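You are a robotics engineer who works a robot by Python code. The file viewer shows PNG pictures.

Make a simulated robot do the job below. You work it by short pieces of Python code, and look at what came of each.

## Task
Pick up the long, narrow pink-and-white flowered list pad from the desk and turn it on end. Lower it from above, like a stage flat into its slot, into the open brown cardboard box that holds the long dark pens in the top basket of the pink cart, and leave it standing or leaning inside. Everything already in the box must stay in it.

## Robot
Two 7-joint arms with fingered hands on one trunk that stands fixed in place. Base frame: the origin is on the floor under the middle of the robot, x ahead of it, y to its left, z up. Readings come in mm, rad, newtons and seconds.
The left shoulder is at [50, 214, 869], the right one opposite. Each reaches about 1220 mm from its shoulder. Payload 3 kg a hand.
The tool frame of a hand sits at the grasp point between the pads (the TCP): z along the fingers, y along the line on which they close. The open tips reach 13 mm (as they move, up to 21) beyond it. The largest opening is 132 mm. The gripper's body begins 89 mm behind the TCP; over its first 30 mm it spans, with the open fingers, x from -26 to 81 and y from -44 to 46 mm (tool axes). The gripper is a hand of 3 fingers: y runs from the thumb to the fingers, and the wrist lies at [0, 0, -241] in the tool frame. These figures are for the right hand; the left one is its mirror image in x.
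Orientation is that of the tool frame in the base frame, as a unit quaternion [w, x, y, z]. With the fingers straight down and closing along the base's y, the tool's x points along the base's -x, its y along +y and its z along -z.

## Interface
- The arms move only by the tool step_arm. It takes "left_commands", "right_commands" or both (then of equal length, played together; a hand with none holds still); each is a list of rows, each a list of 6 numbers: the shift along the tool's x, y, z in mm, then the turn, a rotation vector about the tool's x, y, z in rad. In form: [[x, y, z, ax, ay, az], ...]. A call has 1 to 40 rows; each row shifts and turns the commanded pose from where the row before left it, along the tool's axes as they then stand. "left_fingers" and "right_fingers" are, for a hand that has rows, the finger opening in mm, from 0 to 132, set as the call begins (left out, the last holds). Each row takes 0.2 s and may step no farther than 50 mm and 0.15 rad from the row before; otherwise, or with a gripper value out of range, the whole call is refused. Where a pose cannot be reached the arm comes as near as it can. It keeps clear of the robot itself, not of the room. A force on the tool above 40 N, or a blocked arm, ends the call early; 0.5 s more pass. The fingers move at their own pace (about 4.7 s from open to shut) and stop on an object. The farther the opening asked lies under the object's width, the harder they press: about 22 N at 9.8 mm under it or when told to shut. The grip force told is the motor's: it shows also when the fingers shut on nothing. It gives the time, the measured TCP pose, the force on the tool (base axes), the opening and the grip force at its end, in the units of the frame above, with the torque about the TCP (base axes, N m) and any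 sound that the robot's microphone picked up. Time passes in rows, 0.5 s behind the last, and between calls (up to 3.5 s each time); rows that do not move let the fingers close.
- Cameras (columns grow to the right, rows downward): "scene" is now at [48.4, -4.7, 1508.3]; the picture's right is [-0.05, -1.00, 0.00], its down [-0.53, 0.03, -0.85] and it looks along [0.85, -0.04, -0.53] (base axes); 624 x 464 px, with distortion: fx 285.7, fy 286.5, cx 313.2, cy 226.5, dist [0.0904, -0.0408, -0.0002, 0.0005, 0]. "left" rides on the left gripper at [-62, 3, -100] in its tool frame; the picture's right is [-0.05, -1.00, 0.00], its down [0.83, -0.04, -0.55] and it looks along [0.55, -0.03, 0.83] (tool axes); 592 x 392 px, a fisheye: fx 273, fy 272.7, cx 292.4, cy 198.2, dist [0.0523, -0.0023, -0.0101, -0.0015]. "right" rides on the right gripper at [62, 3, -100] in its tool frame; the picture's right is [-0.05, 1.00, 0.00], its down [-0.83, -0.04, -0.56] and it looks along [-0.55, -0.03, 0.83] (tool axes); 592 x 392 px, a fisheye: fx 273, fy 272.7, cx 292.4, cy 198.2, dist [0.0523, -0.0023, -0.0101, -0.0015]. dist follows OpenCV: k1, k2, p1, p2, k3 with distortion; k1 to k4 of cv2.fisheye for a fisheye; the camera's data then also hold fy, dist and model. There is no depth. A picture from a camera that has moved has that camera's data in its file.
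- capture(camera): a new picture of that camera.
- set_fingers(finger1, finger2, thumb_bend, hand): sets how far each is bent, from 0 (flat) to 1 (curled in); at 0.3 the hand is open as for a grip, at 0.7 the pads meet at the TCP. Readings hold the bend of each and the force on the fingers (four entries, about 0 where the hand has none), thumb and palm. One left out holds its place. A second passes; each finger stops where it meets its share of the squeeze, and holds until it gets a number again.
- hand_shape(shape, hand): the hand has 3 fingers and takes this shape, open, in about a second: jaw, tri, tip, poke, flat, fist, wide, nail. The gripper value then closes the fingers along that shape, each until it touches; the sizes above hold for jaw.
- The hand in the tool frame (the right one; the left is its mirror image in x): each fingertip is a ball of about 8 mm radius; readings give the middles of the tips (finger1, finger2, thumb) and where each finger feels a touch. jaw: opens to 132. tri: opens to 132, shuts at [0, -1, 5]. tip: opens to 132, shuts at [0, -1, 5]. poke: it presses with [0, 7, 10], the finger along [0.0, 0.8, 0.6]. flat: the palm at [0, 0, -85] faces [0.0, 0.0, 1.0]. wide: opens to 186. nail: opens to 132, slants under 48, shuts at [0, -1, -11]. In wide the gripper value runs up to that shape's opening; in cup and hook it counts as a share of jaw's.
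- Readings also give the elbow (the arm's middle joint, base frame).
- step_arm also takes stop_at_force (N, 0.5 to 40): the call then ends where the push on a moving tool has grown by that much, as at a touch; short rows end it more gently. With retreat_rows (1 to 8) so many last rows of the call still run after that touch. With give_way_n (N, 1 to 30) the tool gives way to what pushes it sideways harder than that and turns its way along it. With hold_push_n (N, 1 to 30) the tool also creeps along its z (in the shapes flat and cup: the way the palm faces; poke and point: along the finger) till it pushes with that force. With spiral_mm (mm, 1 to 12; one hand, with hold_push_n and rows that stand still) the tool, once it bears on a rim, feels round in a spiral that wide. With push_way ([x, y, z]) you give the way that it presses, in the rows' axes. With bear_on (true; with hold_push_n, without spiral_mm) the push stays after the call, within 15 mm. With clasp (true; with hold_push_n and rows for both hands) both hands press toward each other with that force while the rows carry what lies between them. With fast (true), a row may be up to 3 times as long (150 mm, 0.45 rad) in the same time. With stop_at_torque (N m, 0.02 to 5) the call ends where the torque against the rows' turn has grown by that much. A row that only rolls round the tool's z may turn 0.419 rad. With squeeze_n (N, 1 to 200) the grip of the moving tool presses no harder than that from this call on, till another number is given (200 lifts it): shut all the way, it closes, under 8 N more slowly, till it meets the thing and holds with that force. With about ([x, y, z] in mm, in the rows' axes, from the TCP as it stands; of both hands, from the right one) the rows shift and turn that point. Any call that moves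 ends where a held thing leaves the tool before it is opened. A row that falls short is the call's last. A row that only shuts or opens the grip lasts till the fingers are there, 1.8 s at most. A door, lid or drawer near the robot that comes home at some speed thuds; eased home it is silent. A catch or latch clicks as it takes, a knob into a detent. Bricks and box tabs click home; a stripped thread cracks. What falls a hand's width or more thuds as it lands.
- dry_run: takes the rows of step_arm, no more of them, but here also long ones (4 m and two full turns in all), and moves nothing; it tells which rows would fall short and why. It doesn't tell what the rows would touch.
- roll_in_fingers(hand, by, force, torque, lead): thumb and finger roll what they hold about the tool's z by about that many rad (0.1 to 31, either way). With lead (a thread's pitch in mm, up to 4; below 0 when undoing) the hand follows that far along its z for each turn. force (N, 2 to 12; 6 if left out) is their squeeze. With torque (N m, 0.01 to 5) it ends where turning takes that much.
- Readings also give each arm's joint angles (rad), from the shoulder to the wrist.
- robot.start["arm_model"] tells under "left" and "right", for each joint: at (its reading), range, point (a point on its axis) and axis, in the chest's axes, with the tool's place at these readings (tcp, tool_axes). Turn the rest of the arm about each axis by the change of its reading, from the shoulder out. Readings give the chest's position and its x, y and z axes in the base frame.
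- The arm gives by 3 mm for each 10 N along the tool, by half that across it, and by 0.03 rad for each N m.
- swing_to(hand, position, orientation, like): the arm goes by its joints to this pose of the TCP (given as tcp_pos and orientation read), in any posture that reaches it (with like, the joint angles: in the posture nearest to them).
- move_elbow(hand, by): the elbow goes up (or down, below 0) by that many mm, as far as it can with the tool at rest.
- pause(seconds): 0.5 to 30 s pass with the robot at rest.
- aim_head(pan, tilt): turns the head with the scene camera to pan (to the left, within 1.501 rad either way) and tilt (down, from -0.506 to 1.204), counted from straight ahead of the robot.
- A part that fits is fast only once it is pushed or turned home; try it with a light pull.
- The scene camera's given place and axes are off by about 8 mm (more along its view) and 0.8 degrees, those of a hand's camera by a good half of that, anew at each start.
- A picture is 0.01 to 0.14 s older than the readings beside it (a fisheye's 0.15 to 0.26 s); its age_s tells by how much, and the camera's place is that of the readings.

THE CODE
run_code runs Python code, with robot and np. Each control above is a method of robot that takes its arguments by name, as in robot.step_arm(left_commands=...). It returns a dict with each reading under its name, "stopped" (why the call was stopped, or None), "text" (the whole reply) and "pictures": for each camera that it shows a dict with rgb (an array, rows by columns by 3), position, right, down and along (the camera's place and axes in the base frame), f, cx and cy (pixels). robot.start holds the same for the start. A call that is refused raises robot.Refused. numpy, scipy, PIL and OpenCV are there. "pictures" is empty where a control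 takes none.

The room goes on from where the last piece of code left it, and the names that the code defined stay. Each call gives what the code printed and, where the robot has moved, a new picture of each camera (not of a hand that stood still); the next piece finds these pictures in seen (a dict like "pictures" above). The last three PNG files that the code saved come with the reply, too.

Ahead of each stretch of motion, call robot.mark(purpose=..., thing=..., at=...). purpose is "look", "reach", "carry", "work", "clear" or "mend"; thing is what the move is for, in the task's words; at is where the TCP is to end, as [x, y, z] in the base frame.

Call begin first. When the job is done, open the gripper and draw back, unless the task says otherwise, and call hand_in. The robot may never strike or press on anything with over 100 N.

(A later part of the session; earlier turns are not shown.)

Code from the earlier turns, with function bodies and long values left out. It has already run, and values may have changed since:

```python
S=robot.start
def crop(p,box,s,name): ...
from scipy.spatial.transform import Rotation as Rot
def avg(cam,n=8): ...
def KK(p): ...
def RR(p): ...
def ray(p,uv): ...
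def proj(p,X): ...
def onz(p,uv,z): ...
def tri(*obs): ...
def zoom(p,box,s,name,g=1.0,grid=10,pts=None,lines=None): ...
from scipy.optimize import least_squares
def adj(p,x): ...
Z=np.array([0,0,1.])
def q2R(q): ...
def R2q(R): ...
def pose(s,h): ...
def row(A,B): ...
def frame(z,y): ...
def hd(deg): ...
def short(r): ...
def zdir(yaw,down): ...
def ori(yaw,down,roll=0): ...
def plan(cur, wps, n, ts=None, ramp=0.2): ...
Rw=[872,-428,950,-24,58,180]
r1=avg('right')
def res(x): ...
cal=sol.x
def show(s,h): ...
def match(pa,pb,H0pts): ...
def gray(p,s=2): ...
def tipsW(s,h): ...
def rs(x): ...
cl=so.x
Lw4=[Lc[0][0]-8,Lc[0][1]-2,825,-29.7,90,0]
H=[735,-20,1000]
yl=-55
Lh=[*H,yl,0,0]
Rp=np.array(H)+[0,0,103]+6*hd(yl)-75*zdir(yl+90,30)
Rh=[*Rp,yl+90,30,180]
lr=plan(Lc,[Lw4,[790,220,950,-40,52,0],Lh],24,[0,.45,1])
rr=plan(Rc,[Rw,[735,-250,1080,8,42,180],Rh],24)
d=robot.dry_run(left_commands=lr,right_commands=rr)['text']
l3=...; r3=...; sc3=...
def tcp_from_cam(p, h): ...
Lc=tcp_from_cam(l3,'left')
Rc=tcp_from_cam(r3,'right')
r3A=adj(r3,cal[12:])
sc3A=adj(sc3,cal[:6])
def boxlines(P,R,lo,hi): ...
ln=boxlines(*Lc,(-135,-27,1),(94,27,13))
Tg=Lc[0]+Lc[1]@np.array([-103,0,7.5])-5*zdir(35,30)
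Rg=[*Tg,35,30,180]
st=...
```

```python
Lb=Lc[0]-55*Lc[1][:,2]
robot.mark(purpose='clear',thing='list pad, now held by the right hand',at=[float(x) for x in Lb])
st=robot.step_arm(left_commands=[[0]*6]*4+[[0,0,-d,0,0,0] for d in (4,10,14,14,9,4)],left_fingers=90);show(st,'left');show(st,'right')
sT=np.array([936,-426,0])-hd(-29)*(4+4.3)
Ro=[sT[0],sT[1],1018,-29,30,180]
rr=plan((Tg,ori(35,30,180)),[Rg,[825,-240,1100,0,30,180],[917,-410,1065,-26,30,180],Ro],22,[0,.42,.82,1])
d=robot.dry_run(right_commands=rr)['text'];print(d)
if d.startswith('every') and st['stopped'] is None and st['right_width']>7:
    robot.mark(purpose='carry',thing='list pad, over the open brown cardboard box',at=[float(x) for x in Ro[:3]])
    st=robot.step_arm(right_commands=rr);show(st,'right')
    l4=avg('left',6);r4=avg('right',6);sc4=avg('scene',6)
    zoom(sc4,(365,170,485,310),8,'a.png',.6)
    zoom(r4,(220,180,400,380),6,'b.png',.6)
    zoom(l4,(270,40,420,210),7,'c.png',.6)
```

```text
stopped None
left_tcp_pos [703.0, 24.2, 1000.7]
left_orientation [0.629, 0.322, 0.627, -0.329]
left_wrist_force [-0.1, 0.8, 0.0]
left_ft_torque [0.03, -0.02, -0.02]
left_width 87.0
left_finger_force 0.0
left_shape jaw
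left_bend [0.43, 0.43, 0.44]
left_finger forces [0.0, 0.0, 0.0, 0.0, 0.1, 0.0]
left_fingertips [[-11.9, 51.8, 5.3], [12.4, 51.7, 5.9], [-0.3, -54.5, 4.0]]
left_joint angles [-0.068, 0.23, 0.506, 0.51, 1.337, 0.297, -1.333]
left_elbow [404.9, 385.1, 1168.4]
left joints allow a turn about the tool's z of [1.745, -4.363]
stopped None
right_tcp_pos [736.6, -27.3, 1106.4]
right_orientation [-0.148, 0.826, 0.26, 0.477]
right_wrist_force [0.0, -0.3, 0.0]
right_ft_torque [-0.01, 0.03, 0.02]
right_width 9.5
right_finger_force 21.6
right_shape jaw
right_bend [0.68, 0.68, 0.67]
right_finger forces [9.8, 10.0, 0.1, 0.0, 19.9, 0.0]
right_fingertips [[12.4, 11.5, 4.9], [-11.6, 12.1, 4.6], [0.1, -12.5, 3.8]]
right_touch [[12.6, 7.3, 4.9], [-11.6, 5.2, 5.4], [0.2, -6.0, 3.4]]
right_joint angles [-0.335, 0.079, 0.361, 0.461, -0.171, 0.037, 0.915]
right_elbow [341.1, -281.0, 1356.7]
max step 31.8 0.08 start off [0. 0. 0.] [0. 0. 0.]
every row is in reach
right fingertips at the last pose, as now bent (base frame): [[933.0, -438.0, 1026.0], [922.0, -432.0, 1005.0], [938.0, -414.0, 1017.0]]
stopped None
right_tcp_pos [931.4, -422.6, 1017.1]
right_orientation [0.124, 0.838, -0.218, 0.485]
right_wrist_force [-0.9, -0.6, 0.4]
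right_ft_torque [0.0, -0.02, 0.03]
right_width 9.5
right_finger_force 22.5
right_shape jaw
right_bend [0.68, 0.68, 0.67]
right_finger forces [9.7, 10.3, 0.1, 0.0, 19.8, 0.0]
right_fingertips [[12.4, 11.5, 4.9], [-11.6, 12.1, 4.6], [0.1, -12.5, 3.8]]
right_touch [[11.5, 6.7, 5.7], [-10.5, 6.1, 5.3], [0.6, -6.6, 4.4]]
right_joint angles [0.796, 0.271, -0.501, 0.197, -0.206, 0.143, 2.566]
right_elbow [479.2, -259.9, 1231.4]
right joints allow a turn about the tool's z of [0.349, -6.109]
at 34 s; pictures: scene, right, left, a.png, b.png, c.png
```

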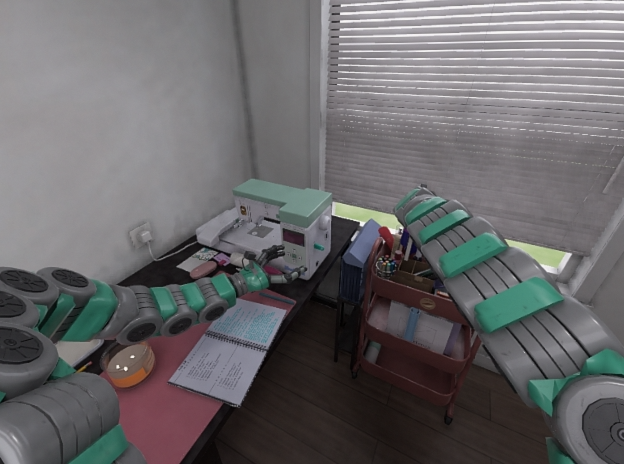

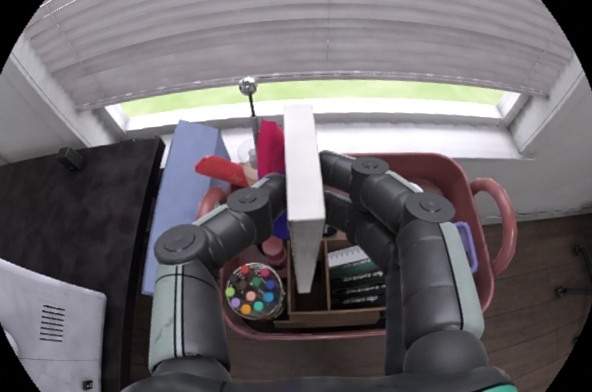

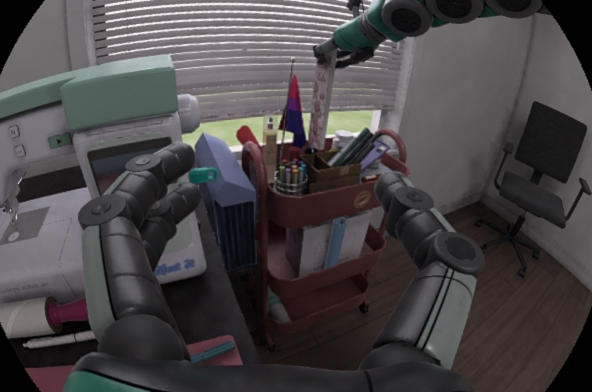

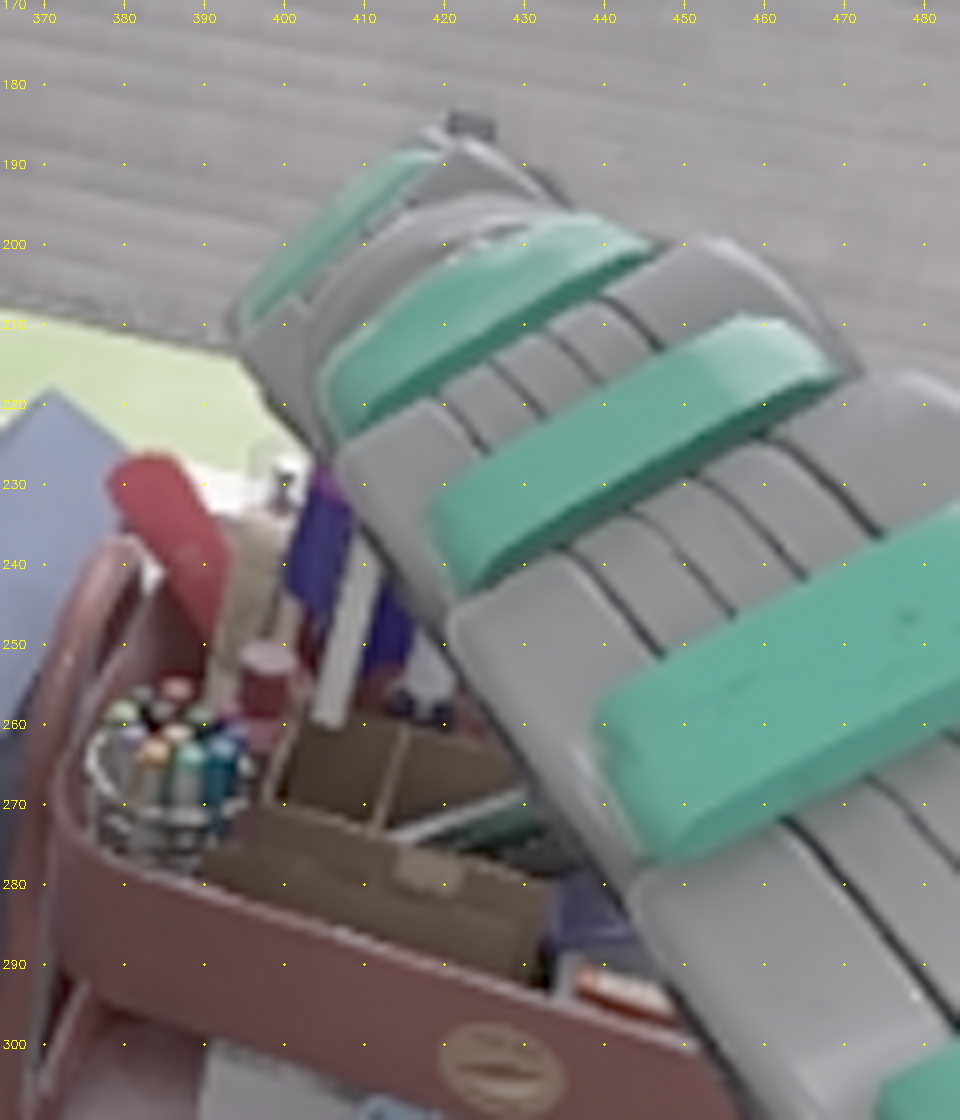

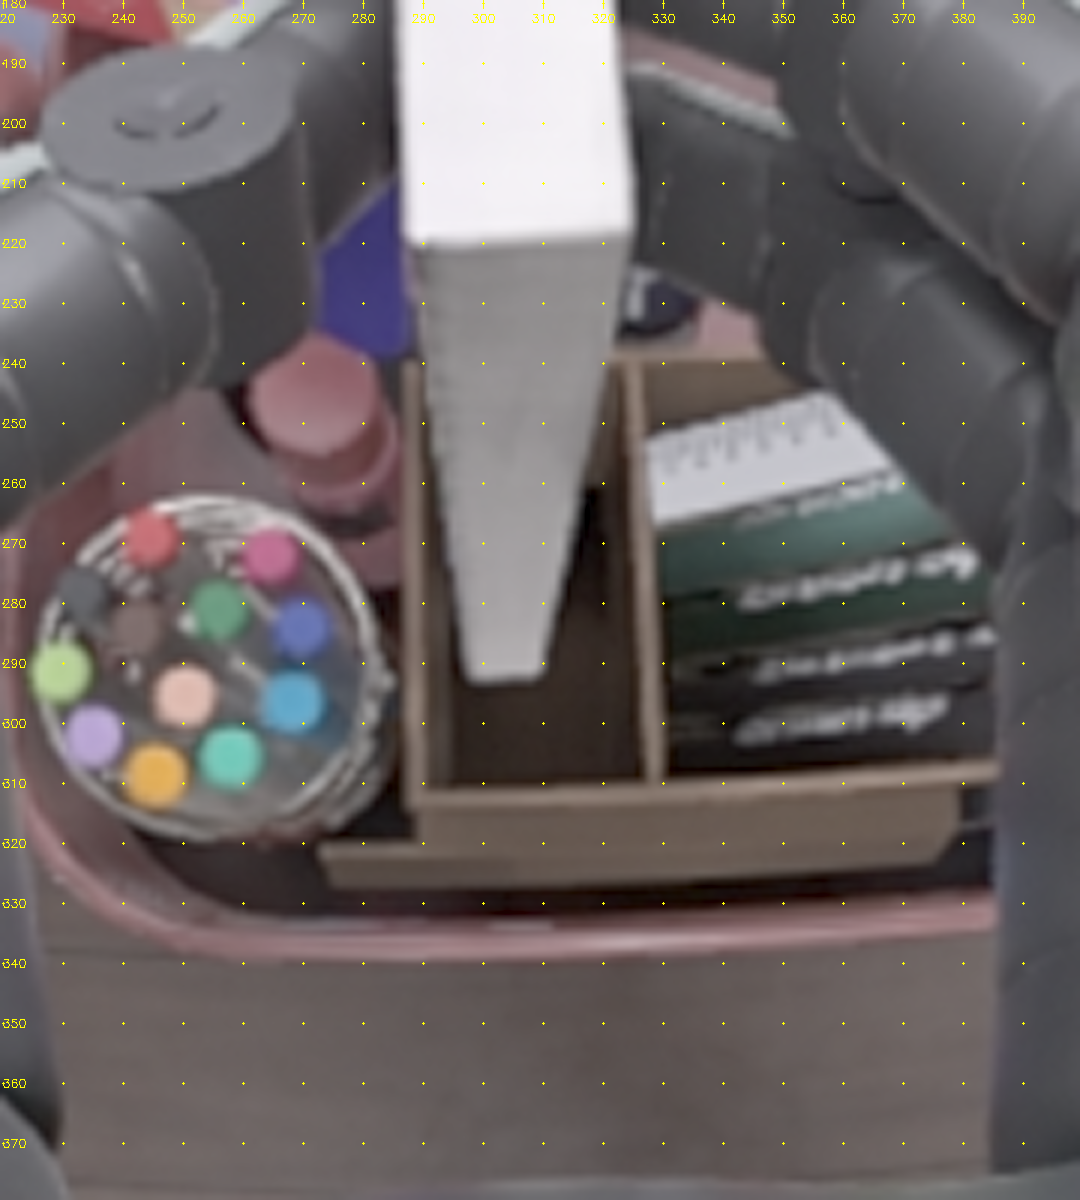

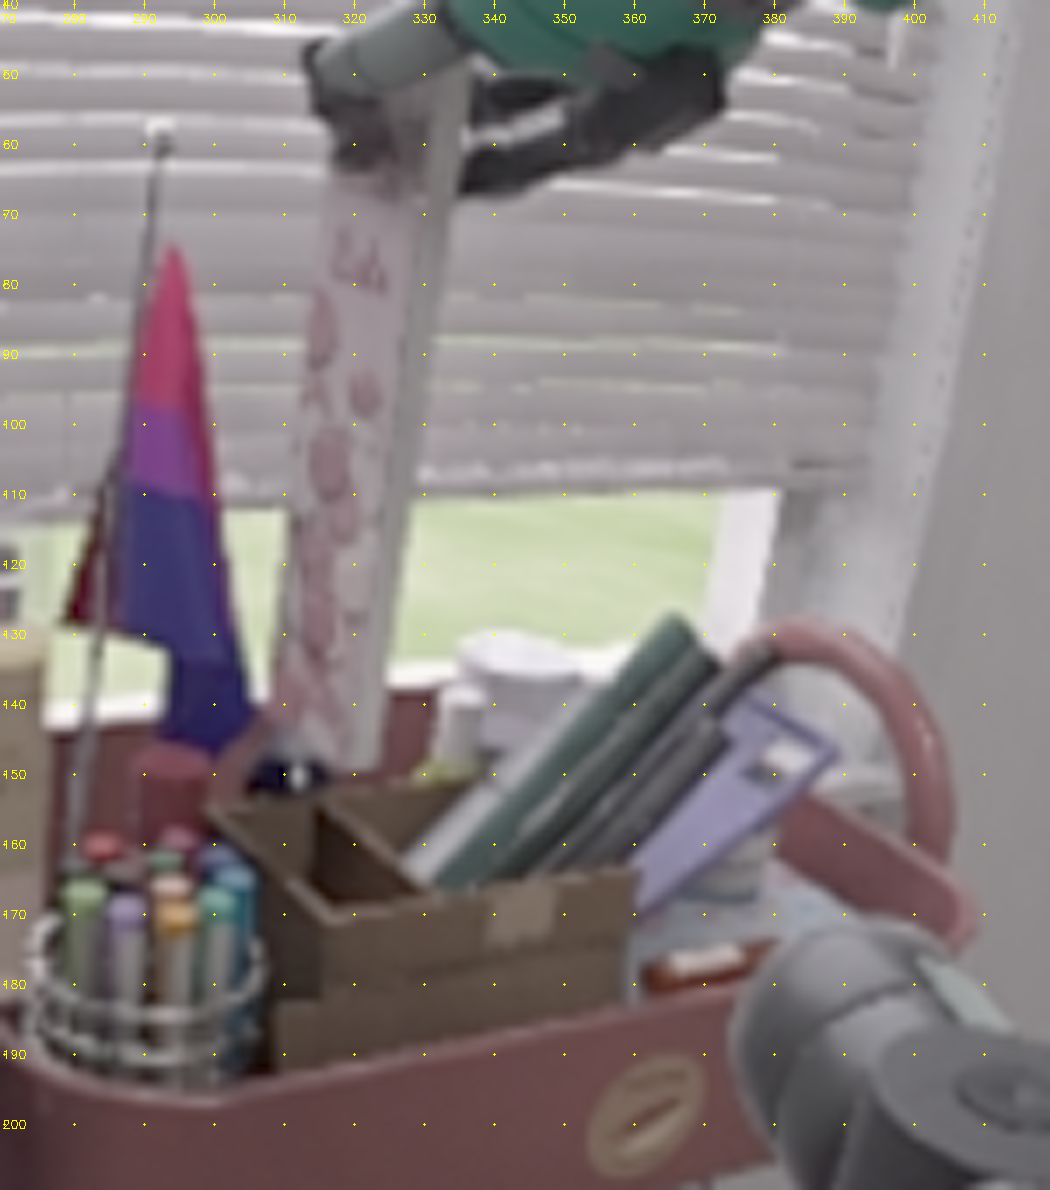

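```python
A_,B_=hd(-29),hd(61);F=np.stack([A_,B_,Z],1);O=np.array([936,-426,0])
pts={'NL':[(397.8,269.5),(288,312.5),(316,170)],'FL':[(402.5,257),(288,239.5),(299.5,154.5)],'dN':[(411.5,273.3),(328.7,310.5),(332.5,167)],'dF':[(415,260.3),(324.6,238.8),(314.5,152.8)],'padNL':[(403.5,260),(297.3,293),(319,149.3)],'padNR':[(407,260.8),(310,292.6),(323.2,148.6)]}
for cs in ([sc4,r4,l4],[adj(sc4,cal[:6]),adj(r4,cal[12:]),adj(l4,cl*.7)]):
    for n,uv in pts.items():
        X,e=tri(*zip(cs,uv));print(n,((X-O)@F).round(1),e)
    print('flag top',((tri(*zip(cs,[(411.5,200.5),(248,86),(292.3,58.5)]))[0]-O)@F).round())
Rc=tcp_from_cam(r4,'right');print((Rc[0]-O)@F)
print(robot.dry_run(right_commands=[list(Rc[1].T@np.array([0,0,-20]))+[0,0,0]]*10)['text'])
```

```text
NL [-46.8  22.3 773.3] [7.3, 4.0, 6.0]
FL [ 46.7  20.1 771.6] [9.9, 5.3, 5.9]
dN [-44.9 -27.4 772.4] [6.5, 4.6, 6.7]
dF [ 47.7 -28.1 770. ] [8.3, 5.2, 5.1]
padNL [-28.6   9.3 814.2] [9.5, 4.8, 7.1]
padNR [-28.   -3.7 814.3] [9.3, 5.5, 7.1]
flag top [  80.   35. 1008.]
NL [-46.5  22.1 773.7] [6.3, 3.5, 5.4]
FL [ 47.4  20.  772.3] [9.1, 6.5, 7.3]
dN [-44.5 -27.9 772.5] [5.4, 2.0, 4.6]
dF [ 48.8 -28.4 770.3] [7.5, 4.6, 5.5]
padNL [-28.1   9.  814.9] [8.8, 4.8, 7.1]
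padNR [-27.5  -4.  814.8] [8.6, 4.1, 6.6]
flag top [  77.   35. 1012.]
[  -5.81     0.653 1017.518]
right hand would fall short: row 8, 10 (row 8: joint 3, 7 at its end (1 is at the shoulder); short by 20.0 mm and 0.0 rad; another posture of the arm reaches the last pose)
right fingertips at the last pose, as now bent (base frame): [[933.0, -439.0, 826.0], [923.0, -433.0, 806.0], [938.0, -415.0, 817.0]]
at 34 s; pictures: scene
```

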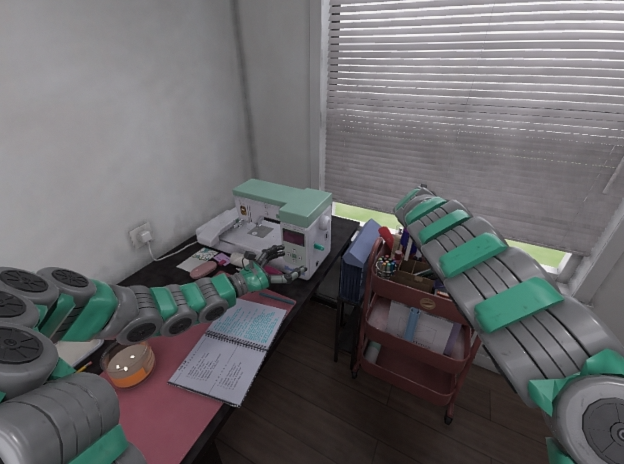

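```python
Pc=np.array(Ro[:3]);Pn=Pc-6*B_
for yaw in (-29,-24,-19):
  for zend in (860,830):
    rr=plan((Pc,ori(*Ro[3:])),[Ro,[*Pn[:2],990,yaw,30,180],[*Pn[:2],zend,yaw,30,180]],36,[0,.2,1])
    print(yaw,zend,short(robot.dry_run(right_commands=rr)))
am=S['arm_model']['right']
def fk(q):
    T=np.eye(4);el=None
    for i in range(7):
        if i==3: el=(T@np.r_[am['point'][3],1])[:3]
        R=Rot.from_rotvec(np.array(am['axis'][i])*(q[i]-am['at'][i])).as_matrix();p=np.array(am['point'][i]);M=np.eye(4);M[:3,:3]=R;M[:3,3]=p-R@p;T=T@M
    c=np.array(S['chest position'])
    return (T@np.r_[am['tcp'],1])[:3]+c,T[:3,:3]@np.array(am['tool_axes']).T,el+c
q0=np.array(st['right_joint angles']);print(fk(q0))
for zz in (1018,845):
  q=q0.copy()
  for j1 in (.9,.8,.6,.4,.2,0):
    f=lambda x:np.r_[fk(np.r_[j1,x])[0]-[*Pc[:2],zz],300*Rot.from_matrix(ori(*Ro[3:]).T@fk(np.r_[j1,x])[1]).as_rotvec()]
    s_=least_squares(f,q[1:]);q=np.r_[j1,s_.x];print(zz,q,fk(q)[2].round(),round(s_.cost,1))
```

```text
max step 5.6 0.0 start off [0. 0. 0.] [0. 0. 0.]
-29 860 right hand would fall short: row 33 (row 33: joint 3, 7 at its end (1 is at the shoulder); short by 6.0 mm and 0.017 rad; another posture of the arm reaches the last pose)
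max step 7.5 0.0 start off [0. 0. 0.] [0. 0. 0.]
-29 830 right hand would fall short: row 29, 33 (row 29: joint 3, 7 at its end (1 is at the shoulder); short by 8.0 mm and 0.017 rad; another posture of the arm reaches the last pose)
max step 5.6 0.016 start off [0. 0. 0.] [0. 0. 0.]
-24 860 right hand would fall short: row 35 (row 35: joint 3, 7 at its end (1 is at the shoulder); short by 4.0 mm and 0.017 rad; another posture of the arm reaches the last pose)
max step 7.5 0.016 start off [0. 0. 0.] [0. 0. 0.]
-24 830 right hand would fall short: row 30, 35 (row 30: joint 3, 7 at its end (1 is at the shoulder); short by 8.0 mm and 0.017 rad; another posture of the arm reaches the last pose)
max step 5.6 0.032 start off [0. 0. 0.] [0. 0. 0.]
-19 860 every row is in reach
max step 7.5 0.032 start off [0. 0. 0.] [0. 0. 0.]
-19 830 right hand would fall short: row 31 (row 31: joint 3, 7 at its end (1 is at the shoulder); short by 8.0 mm and 0.017 rad; another posture of the arm reaches the last pose)
(array([ 840.699, -509.656,  967.555]), array([[ 0.433, -0.483,  0.761],
       [-0.244, -0.875, -0.417],
       [ 0.868, -0.005, -0.497]]), array([ 438.824, -307.633, 1212.492]))
1018 [ 0.9    0.367 -0.542 -0.031 -0.3    0.363  2.401] [ 438. -344. 1116.] 563.2
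1018 [ 0.8    0.378 -0.485 -0.026 -0.337  0.367  2.371] [ 454. -332. 1117.] 174.2
1018 [ 0.6    0.439 -0.353 -0.091 -0.431  0.421  2.182] [ 483. -315. 1071.] 0.0
1018 [ 0.4    0.483 -0.218 -0.16  -0.441  0.46   1.997] [ 500. -294. 1027.] 0.0
1018 [ 0.2    0.498 -0.078 -0.187 -0.395  0.471  1.891] [ 511. -275. 1011.] 0.0
1018 [ 0.     0.498  0.065 -0.188 -0.334  0.465  1.817] [ 515. -258. 1012.] 0.0
845 [ 0.9    0.489 -0.554 -0.017 -0.671  0.294  2.505] [ 429. -328. 1007.] 1017.4
845 [ 0.8    0.491 -0.497 -0.013 -0.683  0.295  2.503] [ 445. -318. 1009.] 457.8
845 [ 0.6    0.494 -0.376 -0.008 -0.693  0.294  2.478] [ 474. -298. 1010.] 11.2
845 [ 0.4    0.442 -0.275  0.11  -0.859  0.213  2.794] [ 503. -267. 1074.] 0.0
845 [ 0.2    0.432 -0.141  0.158 -1.068  0.173  2.962] [ 519. -244. 1093.] 0.0
845 [ 0.     0.433  0.013  0.16  -1.137  0.154  2.914] [ 525. -230. 1095.] 0.0
at 34 s; pictures: scene
```

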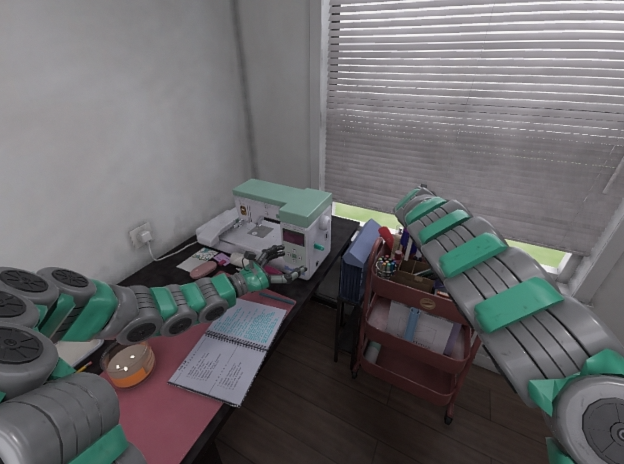

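```python
def rx(a): c,s=np.cos(a),np.sin(a);return np.array([[1,0,0],[0,c,-s],[0,s,c]])
def ry(a): c,s=np.cos(a),np.sin(a);return np.array([[c,0,s],[0,1,0],[-s,0,c]])
def rz(a): c,s=np.cos(a),np.sin(a);return np.array([[c,-s,0],[s,c,0],[0,0,1]])
def chain(q,m):
    P=np.array([50,-214.3,868.2]);R=rz(-q[0]);pts=[]
    seq=[(m[0],ry(q[1])),(m[1],ry(q[1])),(m[1],ry(q[1])),(m[2],rx(q[2])),(m[3],rx(q[2])),(m[4],ry(q[3]))]+[(m[5],ry(q[3]))]*3+[(m[6],rz(q[4])),(m[7],ry(q[5]))]+[(m[8],ry(q[5]))]*2+[(m[9],rz(q[6]))]
    for d,M in seq: P=P+R[:,2]*d;pts.append(P);R=R@M
    return P,R,np.array(pts)
D=[([0.138,0.202,0.119,0.281,-0.195,0.466,-1.728],[639,-391.6,985.4],[412.1,-335.6,1362.8]),([0.389,0.304,-0.129,0.215,0.016,0.271,1.847],[871.4,-427.4,949.1],[502.9,-307.6,1271.2]),([-0.222,0.03,0.353,0.492,-0.183,0.056,0.929],[689.1,-61.8,1138.7],[283.2,-314.5,1381]),([-0.335,0.079,0.36,0.461,-0.171,0.037,0.916],[736.6,-27.2,1106.6],[339.9,-280.6,1357]),(list(q0),[931.4,-422.6,1017.1],[479.2,-259.9,1231.4]),([0.093,0.489,0.031,0.017,-0.012,0.536,0.895],[840.8,-326.9,765.7],[600.7,-289,1103.4]),([-0.316,0.229,0.613,0.456,1.255,0.267,-1.243],[735.6,18.2,1001.3],[422.1,-341.1,1149.7])]
cp=np.array(S['chest position'])
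def fr(m):
    o=[]
    for q,P,E in D:
        a,R,p=chain(q,m);o+=list(a-P)+list(p[5:9].mean(0)-E)
    p=chain(am['at'],m)[2]
    for i,sl in((1,slice(0,3)),(2,slice(3,5)),(3,slice(5,9)),(5,slice(10,13))): o+=list(p[sl].mean(0)-cp-am['point'][i])
    return np.r_[o,(m-70)*.002]
s_=least_squares(fr,np.array([150,70,70,70,70,70,40,40,60,180.]));mm=s_.x;print(mm,np.abs(s_.fun).max())
Roff=chain(am['at'],mm)[1].T@np.array(am['tool_axes']).T;print(Roff)
for yaw in (-29,-20):
 for zz in (1018,930,845):
  q=q0.copy()
  for j3 in (-.6,-.5,-.4,-.3,-.2,-.1,0,.2,.4):
    mk=lambda x:np.r_[x[:2],j3,x[2:]]
    def f(x):
        P,R,_=chain(mk(x),mm);return np.r_[P-[*Pn[:2],zz],300*Rot.from_matrix(ori(yaw,30,180).T@R@Roff).as_rotvec()]
    s_=least_squares(f,np.delete(q,2));q=mk(s_.x);print(yaw,zz,q,chain(q,mm)[2][5:9].mean(0).round(),round(s_.cost,1))
```

```text
[-23.081 158.724  86.99  -63.384 132.094 112.935  -1.212   0.248 106.926
 239.564] 99.62933968074998
[[-0.    -1.    -0.   ]
 [ 1.    -0.    -0.001]
 [ 0.001 -0.     1.   ]]
-29 1018 [ 0.982  0.256 -0.6    0.149 -0.038  0.175  2.508] [ 386. -286. 1210.] 0.0
-29 1018 [ 0.756  0.24  -0.5    0.254 -0.123  0.092  2.538] [ 400. -258. 1234.] 0.0
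-29 1018 [ 0.585  0.24  -0.4    0.317 -0.661  0.05   2.972] [ 410. -246. 1251.] 0.0
-29 1018 [ 0.445  0.242 -0.3    0.356 -1.524  0.053  3.719] [ 418. -243. 1264.] 0.0
-29 1018 [ 0.324  0.244 -0.2    0.381 -1.905  0.079  3.978] [ 423. -245. 1274.] 0.0
-29 1018 [ 0.214  0.245 -0.1    0.396 -2.04   0.107  3.986] [ 425. -249. 1280.] 0.0
-29 1018 [ 0.108  0.244  0.     0.401 -2.093  0.132  3.906] [ 424. -255. 1283.] 0.0
-29 1018 [-0.105  0.24   0.2    0.386 -2.112  0.172  3.642] [ 417. -266. 1277.] 0.0
-29 1018 [-0.361  0.232  0.4    0.326 -2.042  0.188  3.263] [ 403. -264. 1255.] 0.0
-29 930 [ 0.881  0.282 -0.6    0.224 -0.495  0.1    2.976] [ 403. -277. 1178.] 0.0
-29 930 [ 0.683  0.273 -0.5    0.309 -1.287  0.054  3.721] [ 419. -255. 1198.] 0.0
-29 930 [ 0.532  0.273 -0.4    0.363 -2.064  0.074  4.407] [ 432. -246. 1213.] 0.0
-29 930 [ 0.408  0.274 -0.3    0.398 -2.306  0.108  4.542] [ 441. -243. 1224.] 0.0
-29 930 [ 0.3    0.275 -0.2    0.42  -2.394  0.138  4.511] [ 446. -246. 1233.] 0.0
-29 930 [ 0.201  0.276 -0.1    0.433 -2.432  0.164  4.423] [ 449. -251. 1239.] 0.0
-29 930 [ 0.107  0.275  0.     0.438 -2.451  0.185  4.308] [ 449. -257. 1242.] 0.0
-29 930 [-0.082  0.271  0.2    0.425 -2.46   0.211  4.032] [ 440. -269. 1237.] 0.0
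-29 930 [-0.308  0.264  0.4    0.373 -2.421  0.208  3.694] [ 424. -269. 1217.] 0.0
-29 845 [ 0.832  0.332 -0.6    0.257 -1.254  0.103  3.712] [ 422. -284. 1137.] 0.0
-29 845 [ 0.648  0.319 -0.5    0.336 -1.953  0.103  4.392] [ 440. -261. 1155.] 0.0
-29 845 [ 0.505  0.316 -0.4    0.386 -2.294  0.136  4.661] [ 454. -251. 1168.] 0.0
-29 845 [ 0.388  0.316 -0.3    0.419 -2.44   0.169  4.709] [ 465. -248. 1179.] 0.0
-29 845 [ 0.286  0.316 -0.2    0.44  -2.517  0.198  4.672] [ 471. -249. 1187.] 0.0
-29 845 [ 0.194  0.316 -0.1    0.452 -2.566  0.222  4.596] [ 475. -254. 1192.] 0.0
-29 845 [ 0.106  0.315  0.     0.457 -2.603  0.239  4.497] [ 475. -259. 1195.] 0.0
-29 845 [-0.071  0.311  0.2    0.445 -2.654  0.255  4.261] [ 466. -270. 1191.] 0.0
-29 845 [-0.282  0.308  0.4    0.395 -2.671  0.235  3.991] [ 448. -268. 1174.] 0.0
-20 1018 [ 1.032  0.23  -0.6    0.185  0.537  0.104  1.9  ] [ 374. -295. 1218.] 0.0
-20 1018 [ 0.807  0.223 -0.5    0.283  1.189  0.047  1.15 ] [ 389. -272. 1240.] 0.0
-20 1018 [ 0.642  0.226 -0.4    0.341  2.288  0.035 -0.076] [ 399. -264. 1256.] 0.0
-20 1018 [ 0.507  0.23  -0.3    0.378  2.993  0.051 -0.912] [ 407. -264. 1269.] 0.0
-20 1018 [ 0.391  0.233 -0.2    0.401  3.306  0.071 -1.359] [ 411. -268. 1279.] 0.0
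-20 1018 [ 0.285  0.235 -0.1    0.414  3.491  0.089 -1.679] [ 413. -274. 1285.] 0.0
-20 1018 [ 0.183  0.235  0.     0.418  3.625  0.104 -1.951] [ 412. -281. 1287.] 0.0
-20 1018 [-0.023  0.231  0.2    0.403  3.844  0.126 -2.453] [ 405. -294. 1280.] 0.0
-20 1018 [-0.271  0.223  0.4    0.346  4.101  0.133 -3.005] [ 391. -295. 1258.] 0.0
-20 930 [ 0.923  0.261 -0.6    0.257  0.787  0.01   1.632] [ 393. -289. 1184.] 0.0
-20 930 [ 0.731  0.257 -0.5    0.338  3.119  0.057 -0.782] [ 409. -271. 1203.] 0.0
-20 930 [ 0.587  0.26  -0.4    0.387  3.236  0.099 -1.011] [ 421. -265. 1218.] 0.0
-20 930 [ 0.469  0.263 -0.3    0.42   3.302  0.129 -1.201] [ 430. -266. 1230.] 0.0
-20 930 [ 0.366  0.265 -0.2    0.44   3.35   0.152 -1.381] [ 435. -271. 1239.] 0.0
-20 930 [ 0.272  0.266 -0.1    0.452  3.389  0.168 -1.556] [ 438. -278. 1244.] 0.0
-20 930 [ 0.183  0.266  0.     0.456  3.424  0.18  -1.731] [ 437. -286. 1246.] 0.0
-20 930 [ 0.001  0.263  0.2    0.442  3.495  0.187 -2.09 ] [ 428. -300. 1240.] 0.0
-20 930 [-0.216  0.256  0.4    0.392  3.604  0.169 -2.485] [ 412. -301. 1220.] 0.0
-20 845 [ 0.873  0.312 -0.6    0.289  0.777 -0.062  1.604] [ 412. -298. 1143.] 0.0
-20 845 [ 0.695  0.304 -0.5    0.363  0.374 -0.118  1.956] [ 430. -279. 1161.] 0.0
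-20 845 [ 0.559  0.304 -0.4    0.41   0.294 -0.162  1.941] [ 444. -272. 1174.] 0.0
-20 845 [ 0.449  0.305 -0.3    0.441  0.263 -0.194  1.856] [ 454. -272. 1184.] 0.0
-20 845 [ 0.353  0.306 -0.2    0.461  0.244 -0.218  1.746] [ 461. -276. 1192.] 0.0
-20 845 [ 0.265  0.306 -0.1    0.472  0.23  -0.234  1.623] [ 464. -283. 1197.] 0.0
-20 845 [ 0.182  0.306  0.     0.476  0.217 -0.244  1.492] [ 463. -290. 1199.] 0.0
-20 845 [ 0.013  0.304  0.2    0.463  0.196 -0.244  1.221] [ 454. -303. 1194.] 0.0
-20 845 [-0.189  0.3    0.4    0.415  0.194 -0.212  0.945] [ 436. -303. 1176.] 0.0
at 34 s; pictures: none, as the robot has not moved
```

```python
import itertools
best=[]
for i2,i3,i4 in itertools.product((0,1,2),(3,4),(5,6,7,8)):
    def fr(m):
        o=[]
        for q,P,E in D:
            a,R,p=chain(q,m);o+=list(a-P)+list(p[i4]-E)
        p=chain(am['at'],m)[2]
        for i,k in((1,i2),(2,i3),(3,i4),(5,12)): o+=list(p[k]-cp-am['point'][i])
        return np.r_[o,(m-70)*.002]
    s_=least_squares(fr,np.array([150,70,70,70,70,70,40,40,60,240.]));best.append((s_.cost,(i2,i3,i4),s_.x,np.abs(s_.fun).max()))
best.sort(key=lambda t:t[0]);print(best[:2]);mm=best[0][2];ie=best[0][1][2]
for yaw in (-29,-20):
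 for zz in (1018,845):
  q=q0.copy()
  for j3 in (-.6,-.5,-.4,-.3,-.2,-.1,0,.2,.4):
    mk=lambda x:np.r_[x[:2],j3,x[2:]]
    def f(x):
        P,R,_=chain(mk(x),mm);return np.r_[P-[*Pn[:2],zz],300*Rot.from_matrix(ori(yaw,30,180).T@R@Roff).as_rotvec()]
    s_=least_squares(f,np.delete(q,2));q=mk(s_.x);print(yaw,zz,q,chain(q,mm)[2][ie].round(),round(s_.cost,1))
```

```text
[(np.float64(51.46666509269522), (2, 4, 8), array([ 82.751,  77.532,  75.906,  74.792,  75.583,  75.835,  70.341,
        70.366,  75.783, 241.559]), np.float64(5.129125162224682)), (np.float64(575.1577592856931), (2, 3, 8), array([ 88.212,  74.556, 137.911, -35.971, 133.674,  75.915,  66.009,
        66.044,  80.109, 241.797]), np.float64(11.584877459600307))]
-29 1018 [ 1.002  0.274 -0.6    0.135 -0.103  0.184  2.53 ] [ 468. -281. 1214.] 0.0
-29 1018 [ 0.795  0.265 -0.5    0.205 -0.177  0.137  2.542] [ 477. -260. 1235.] 0.0
-29 1018 [ 0.63   0.267 -0.4    0.247 -0.37   0.111  2.629] [ 484. -253. 1249.] 0.0
-29 1018 [ 0.488  0.27  -0.3    0.274 -0.63   0.099  2.771] [ 489. -253. 1261.] 0.0
-29 1018 [ 0.36   0.273 -0.2    0.292 -0.904  0.098  2.92 ] [ 492. -256. 1269.] 0.0
-29 1018 [ 0.24   0.274 -0.1    0.301 -1.143  0.103  3.03 ] [ 493. -262. 1274.] 0.0
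-29 1018 [ 0.124  0.274  0.     0.305 -1.329  0.113  3.084] [ 492. -270. 1276.] 0.0
-29 1018 [-0.111  0.271  0.2    0.293 -1.561  0.135  3.043] [ 487. -282. 1270.] 0.0
-29 1018 [-0.38   0.265  0.4    0.25  -1.634  0.152  2.839] [ 479. -284. 1251.] 0.0
-29 845 [ 0.91   0.367 -0.6    0.193 -0.952  0.138  3.278] [ 496. -288. 1114.] 0.0
-29 845 [ 0.731  0.353 -0.5    0.248 -1.241  0.111  3.553] [ 510. -271. 1131.] 0.0
-29 845 [ 0.583  0.35  -0.4    0.283 -1.552  0.106  3.795] [ 520. -264. 1143.] 0.0
-29 845 [ 0.455  0.35  -0.3    0.307 -1.804  0.112  3.954] [ 528. -263. 1152.] 0.0
-29 845 [ 0.339  0.35  -0.2    0.322 -1.986  0.121  4.032] [ 533. -265. 1158.] 0.0
-29 845 [ 0.23   0.351 -0.1    0.331 -2.118  0.131  4.05 ] [ 536. -270. 1162.] 0.0
-29 845 [ 0.124  0.35   0.     0.334 -2.216  0.139  4.028] [ 536. -275. 1163.] 0.0
-29 845 [-0.09   0.349  0.2    0.323 -2.341  0.146  3.909] [ 530. -284. 1159.] 0.0
-29 845 [-0.334  0.349  0.4    0.285 -2.37   0.132  3.708] [ 517. -282. 1144.] 0.0
-20 1018 [ 1.039  0.249 -0.6    0.165  0.354  0.116  2.049] [ 458. -293. 1222.] 0.0
-20 1018 [ 0.839  0.249 -0.5    0.228  0.408  0.078  1.897] [ 467. -278. 1241.] 0.0
-20 1018 [ 0.68   0.254 -0.4    0.267  0.316  0.053  1.867] [ 474. -274. 1255.] 0.0
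-20 1018 [ 0.543  0.259 -0.3    0.292  0.021  0.036  2.032] [ 479. -276. 1266.] 0.0
-20 1018 [ 0.419  0.262 -0.2    0.308 -0.552  0.029  2.472] [ 481. -281. 1274.] 0.0
-20 1018 [ 0.303  0.264 -0.1    0.317 -1.099  0.035  2.884] [ 482. -289. 1279.] 0.0
-20 1018 [ 0.19   0.265  0.     0.32  -1.387  0.047  3.036] [ 481. -297. 1281.] 0.0
-20 1018 [-0.038  0.262  0.2    0.308 -1.579  0.073  2.951] [ 475. -312. 1275.] 0.0
-20 1018 [-0.298  0.253  0.4    0.268 -1.552  0.096  2.647] [ 465. -317. 1256.] 0.0
-20 845 [ 0.947  0.348 -0.6    0.218 -1.231  0.059  3.499] [ 488. -306. 1122.] 0.0
-20 845 [ 0.774  0.34  -0.5    0.269 -1.954  0.055  4.178] [ 501. -292. 1137.] 0.0
-20 845 [ 0.632  0.339 -0.4    0.302 -2.341  0.071  4.48 ] [ 512. -288. 1148.] 0.0
-20 845 [ 0.509  0.34  -0.3    0.324 -2.519  0.087  4.553] [ 519. -289. 1156.] 0.0
-20 845 [ 0.397  0.341 -0.2    0.338 -2.618  0.1    4.537] [ 524. -293. 1163.] 0.0
-20 845 [ 0.292  0.342 -0.1    0.346 -2.683  0.11   4.48 ] [ 526. -299. 1166.] 0.0
-20 845 [ 0.19   0.342  0.     0.349 -2.73   0.117  4.403] [ 526. -306. 1168.] 0.0
-20 845 [-0.017  0.341  0.2    0.339 -2.792  0.117  4.214] [ 519. -317. 1163.] 0.0
-20 845 [-0.251  0.338  0.4    0.303 -2.808  0.097  3.997] [ 506. -318. 1149.] 0.0
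at 34 s; pictures: none, as the robot has not moved
```

```python
def err(q,P,R):
    a,b,_=chain(q,mm);return np.r_[(P-a)/1000,Rot.from_matrix(R@(b@Roff).T).as_rotvec()*.3]
def sim(q,cur,rows):
    P,R=cur;off=chain(q,mm)[0]-P;out=[];q=q.copy()
    for r in rows:
        P=P+R@np.array(r[:3]);R=R@Rot.from_rotvec(r[3:]).as_matrix()
        for it in range(8):
            e=err(q,P+off,R);J=np.stack([(e-err(q+1e-5*np.eye(7)[i],P+off,R))/1e-5 for i in range(7)],1)
            q=q+J.T@np.linalg.solve(J@J.T+1e-5*np.eye(6),e)
        out.append(np.r_[P[2],q])
    return np.array(out)
for yaw in (-29,-19,-17,-15,-13,-11):
    rr=plan((Pc,ori(*Ro[3:])),[Ro,[*Pn[:2],985,yaw,30,180],[*Pn[:2],825,yaw,30,180]],36,[0,.2,1])
    print(yaw,short(robot.dry_run(right_commands=rr)));print(sim(q0,(Pc,ori(*Ro[3:])),rr)[10::5].round(2))
```

```text
max step 7.1 0.0 start off [0. 0. 0.] [0. 0. 0.]
-29 right hand would fall short: row 28, 32 (row 28: joint 3, 7 at its end (1 is at the shoulder); short by 9.0 mm and 0.017 rad; another posture of the arm reaches the last pose)
[[971.98   0.88   0.29  -0.56   0.19  -0.31   0.14   2.71]
 [942.     0.94   0.31  -0.6    0.17  -0.41   0.15   2.81]
 [910.57   1.01   0.34  -0.64   0.15  -0.54   0.16   2.91]
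 [877.49   1.06   0.37  -0.66   0.13  -0.69   0.18   2.99]
 [843.14   1.09   0.42  -0.68   0.12  -0.86   0.2    3.05]
 [825.     1.1    0.44  -0.68   0.11  -0.95   0.2    3.07]]
max step 7.1 0.032 start off [0. 0. 0.] [0. 0. 0.]
-19 right hand would fall short: row 30, 35 (row 30: joint 3, 7 at its end (1 is at the shoulder); short by 8.0 mm and 0.017 rad; another posture of the arm reaches the last pose)
[[971.98   0.6    0.28  -0.35   0.29  -0.1    0.01   2.2 ]
 [942.     0.77   0.28  -0.48   0.26  -0.05   0.02   2.3 ]
 [910.57   1.03   0.31  -0.63   0.19  -0.26   0.06   2.59]
 [877.49   1.16   0.36  -0.69   0.14  -0.52   0.1    2.76]
 [843.14   1.22   0.42  -0.71   0.11  -0.76   0.13   2.84]
 [825.     1.24   0.45  -0.72   0.1   -0.87   0.14   2.86]]
max step 7.1 0.038 start off [0. 0. 0.] [0. 0. 0.]
-17 every row is in reach
[[971.98   0.49   0.28  -0.25   0.31  -0.13  -0.01   2.08]
 [942.     0.59   0.29  -0.34   0.31  -0.05  -0.02   2.11]
 [910.57   0.72   0.3   -0.45   0.28   0.26  -0.02   1.92]
 [877.49   0.65   0.32  -0.39   0.3    0.4   -0.05   1.7 ]
 [843.14   0.61   0.34  -0.37   0.31   0.45  -0.08   1.61]
 [825.     0.6    0.35  -0.36   0.31   0.46  -0.09   1.58]]
max step 7.1 0.044 start off [0. 0. 0.] [0. 0. 0.]
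-15 every row is in reach
[[971.98   0.38   0.28  -0.15   0.33  -0.19  -0.02   1.97]
 [942.     0.45   0.29  -0.21   0.33  -0.12  -0.04   1.99]
 [910.57   0.53   0.3   -0.28   0.32  -0.02  -0.05   1.98]
 [877.49   0.61   0.32  -0.35   0.31   0.12  -0.06   1.91]
 [843.14   0.62   0.34  -0.36   0.31   0.25  -0.08   1.78]
 [825.     0.61   0.35  -0.35   0.31   0.29  -0.09   1.72]]
max step 7.1 0.051 start off [0. 0. 0.] [0. 0. 0.]
-13 every row is in reach
[[971.98   0.28   0.28  -0.03   0.33  -0.26  -0.03   1.87]
 [942.     0.33   0.29  -0.08   0.34  -0.2   -0.05   1.88]
 [910.57   0.38   0.31  -0.13   0.34  -0.13  -0.07   1.86]
 [877.49   0.41   0.32  -0.17   0.34  -0.06  -0.09   1.83]
 [843.14   0.44   0.34  -0.19   0.34   0.01  -0.1    1.79]
 [825.     0.45   0.35  -0.2    0.34   0.04  -0.11   1.76]]
max step 7.1 0.057 start off [0. 0. 0.] [0. 0. 0.]
-11 every row is in reach
[[971.98   0.15   0.28   0.1    0.33  -0.37  -0.03   1.77]
 [942.     0.2    0.29   0.06   0.34  -0.31  -0.05   1.77]
 [910.57   0.23   0.31   0.03   0.34  -0.26  -0.07   1.76]
 [877.49   0.25   0.33   0.01   0.35  -0.21  -0.09   1.73]
 [843.14   0.26   0.34  -0.01   0.35  -0.17  -0.11   1.71]
 [825.     0.27   0.35  -0.01   0.35  -0.16  -0.12   1.7 ]]
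at 34 s; pictures: scene
```

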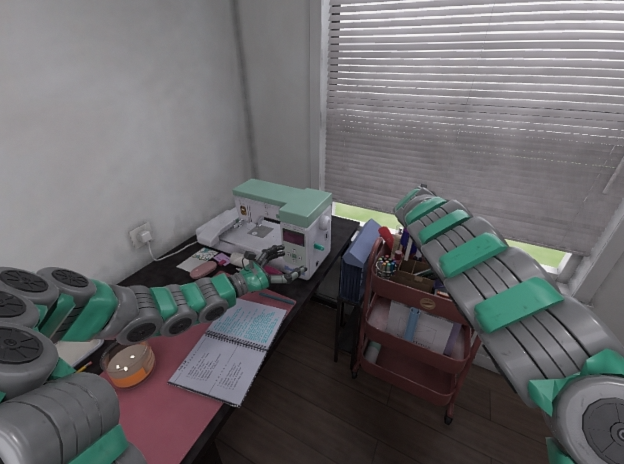

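```python
for p,uvf,uvr in ((r1,(285,124),(285,100.5)),(r4,(317,261),(321,240))):
    ar=(onz(p,uvr,768)-O)@A_;d=ray(p,uvf);t=(ar-(p['position']-O)@A_)/(d@A_);print('floor z',ar,(p['position']+t*d)[2])
Pn=Pc-7*B_;Re=[*Pn[:2],987,-14,30,180]
rr=plan((Pc,ori(*Ro[3:])),[Ro,Re],10,ramp=.35)
d=robot.dry_run(right_commands=rr)['text'];print(d)
if d.startswith('every'):
    robot.mark(purpose='carry',thing='list pad, lowered into the open brown cardboard box',at=[float(Pn[0]),float(Pn[1]),842])
    st=robot.step_arm(right_commands=rr);show(st,'right')
    l5=avg('left',4);r5=avg('right',4);sc5=avg('scene',4)
    zoom(sc5,(365,190,485,310),8,'a.png',.6);zoom(r5,(220,180,400,380),5,'b.png',.6);zoom(l5,(270,40,420,210),6,'c.png',.6)
    Rc=tcp_from_cam(r5,'right');dn=ori(*Re[3:]).T@-Z
    print(robot.dry_run(right_commands=[list(dn*4.3)+[0,0,0]]*40)['text'])
```

```text
floor z 43.84210433430126 652.8783891419475
floor z 48.88145907216822 643.7802826299912
max step 4.3 0.035 start off [0. 0. 0.] [0. 0. 0.]
every row is in reach
right fingertips at the last pose, as now bent (base frame): [[933.0, -443.0, 995.0], [922.0, -440.0, 974.0], [932.0, -418.0, 986.0]]
stopped None
right_tcp_pos [925.8, -428.1, 987.5]
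right_orientation [0.062, 0.858, -0.109, 0.499]
right_wrist_force [-0.1, 0.1, -0.2]
right_ft_torque [0.01, 0.0, 0.03]
right_width 9.5
right_finger_force 21.6
right_shape jaw
right_bend [0.68, 0.68, 0.67]
right_finger forces [9.6, 10.3, 0.1, 0.0, 20.0, 0.0]
right_fingertips [[12.4, 11.5, 4.9], [-11.6, 12.1, 4.6], [0.1, -12.5, 3.8]]
right_touch [[11.7, 6.4, 4.7], [-10.4, 6.9, 5.2], [0.2, -6.9, 3.5]]
right_joint angles [0.33, 0.274, -0.086, 0.33, -0.302, -0.021, 1.998]
right_elbow [484.2, -309.0, 1260.2]
right joints allow a turn about the tool's z of [4.538, -6.283]
every row is in reach
right fingertips at the last pose, as now bent (base frame): [[933.0, -443.0, 825.0], [921.0, -440.0, 804.0], [931.0, -417.0, 816.0]]
at 37 s; pictures: scene, right, a.png, b.png, c.png
```

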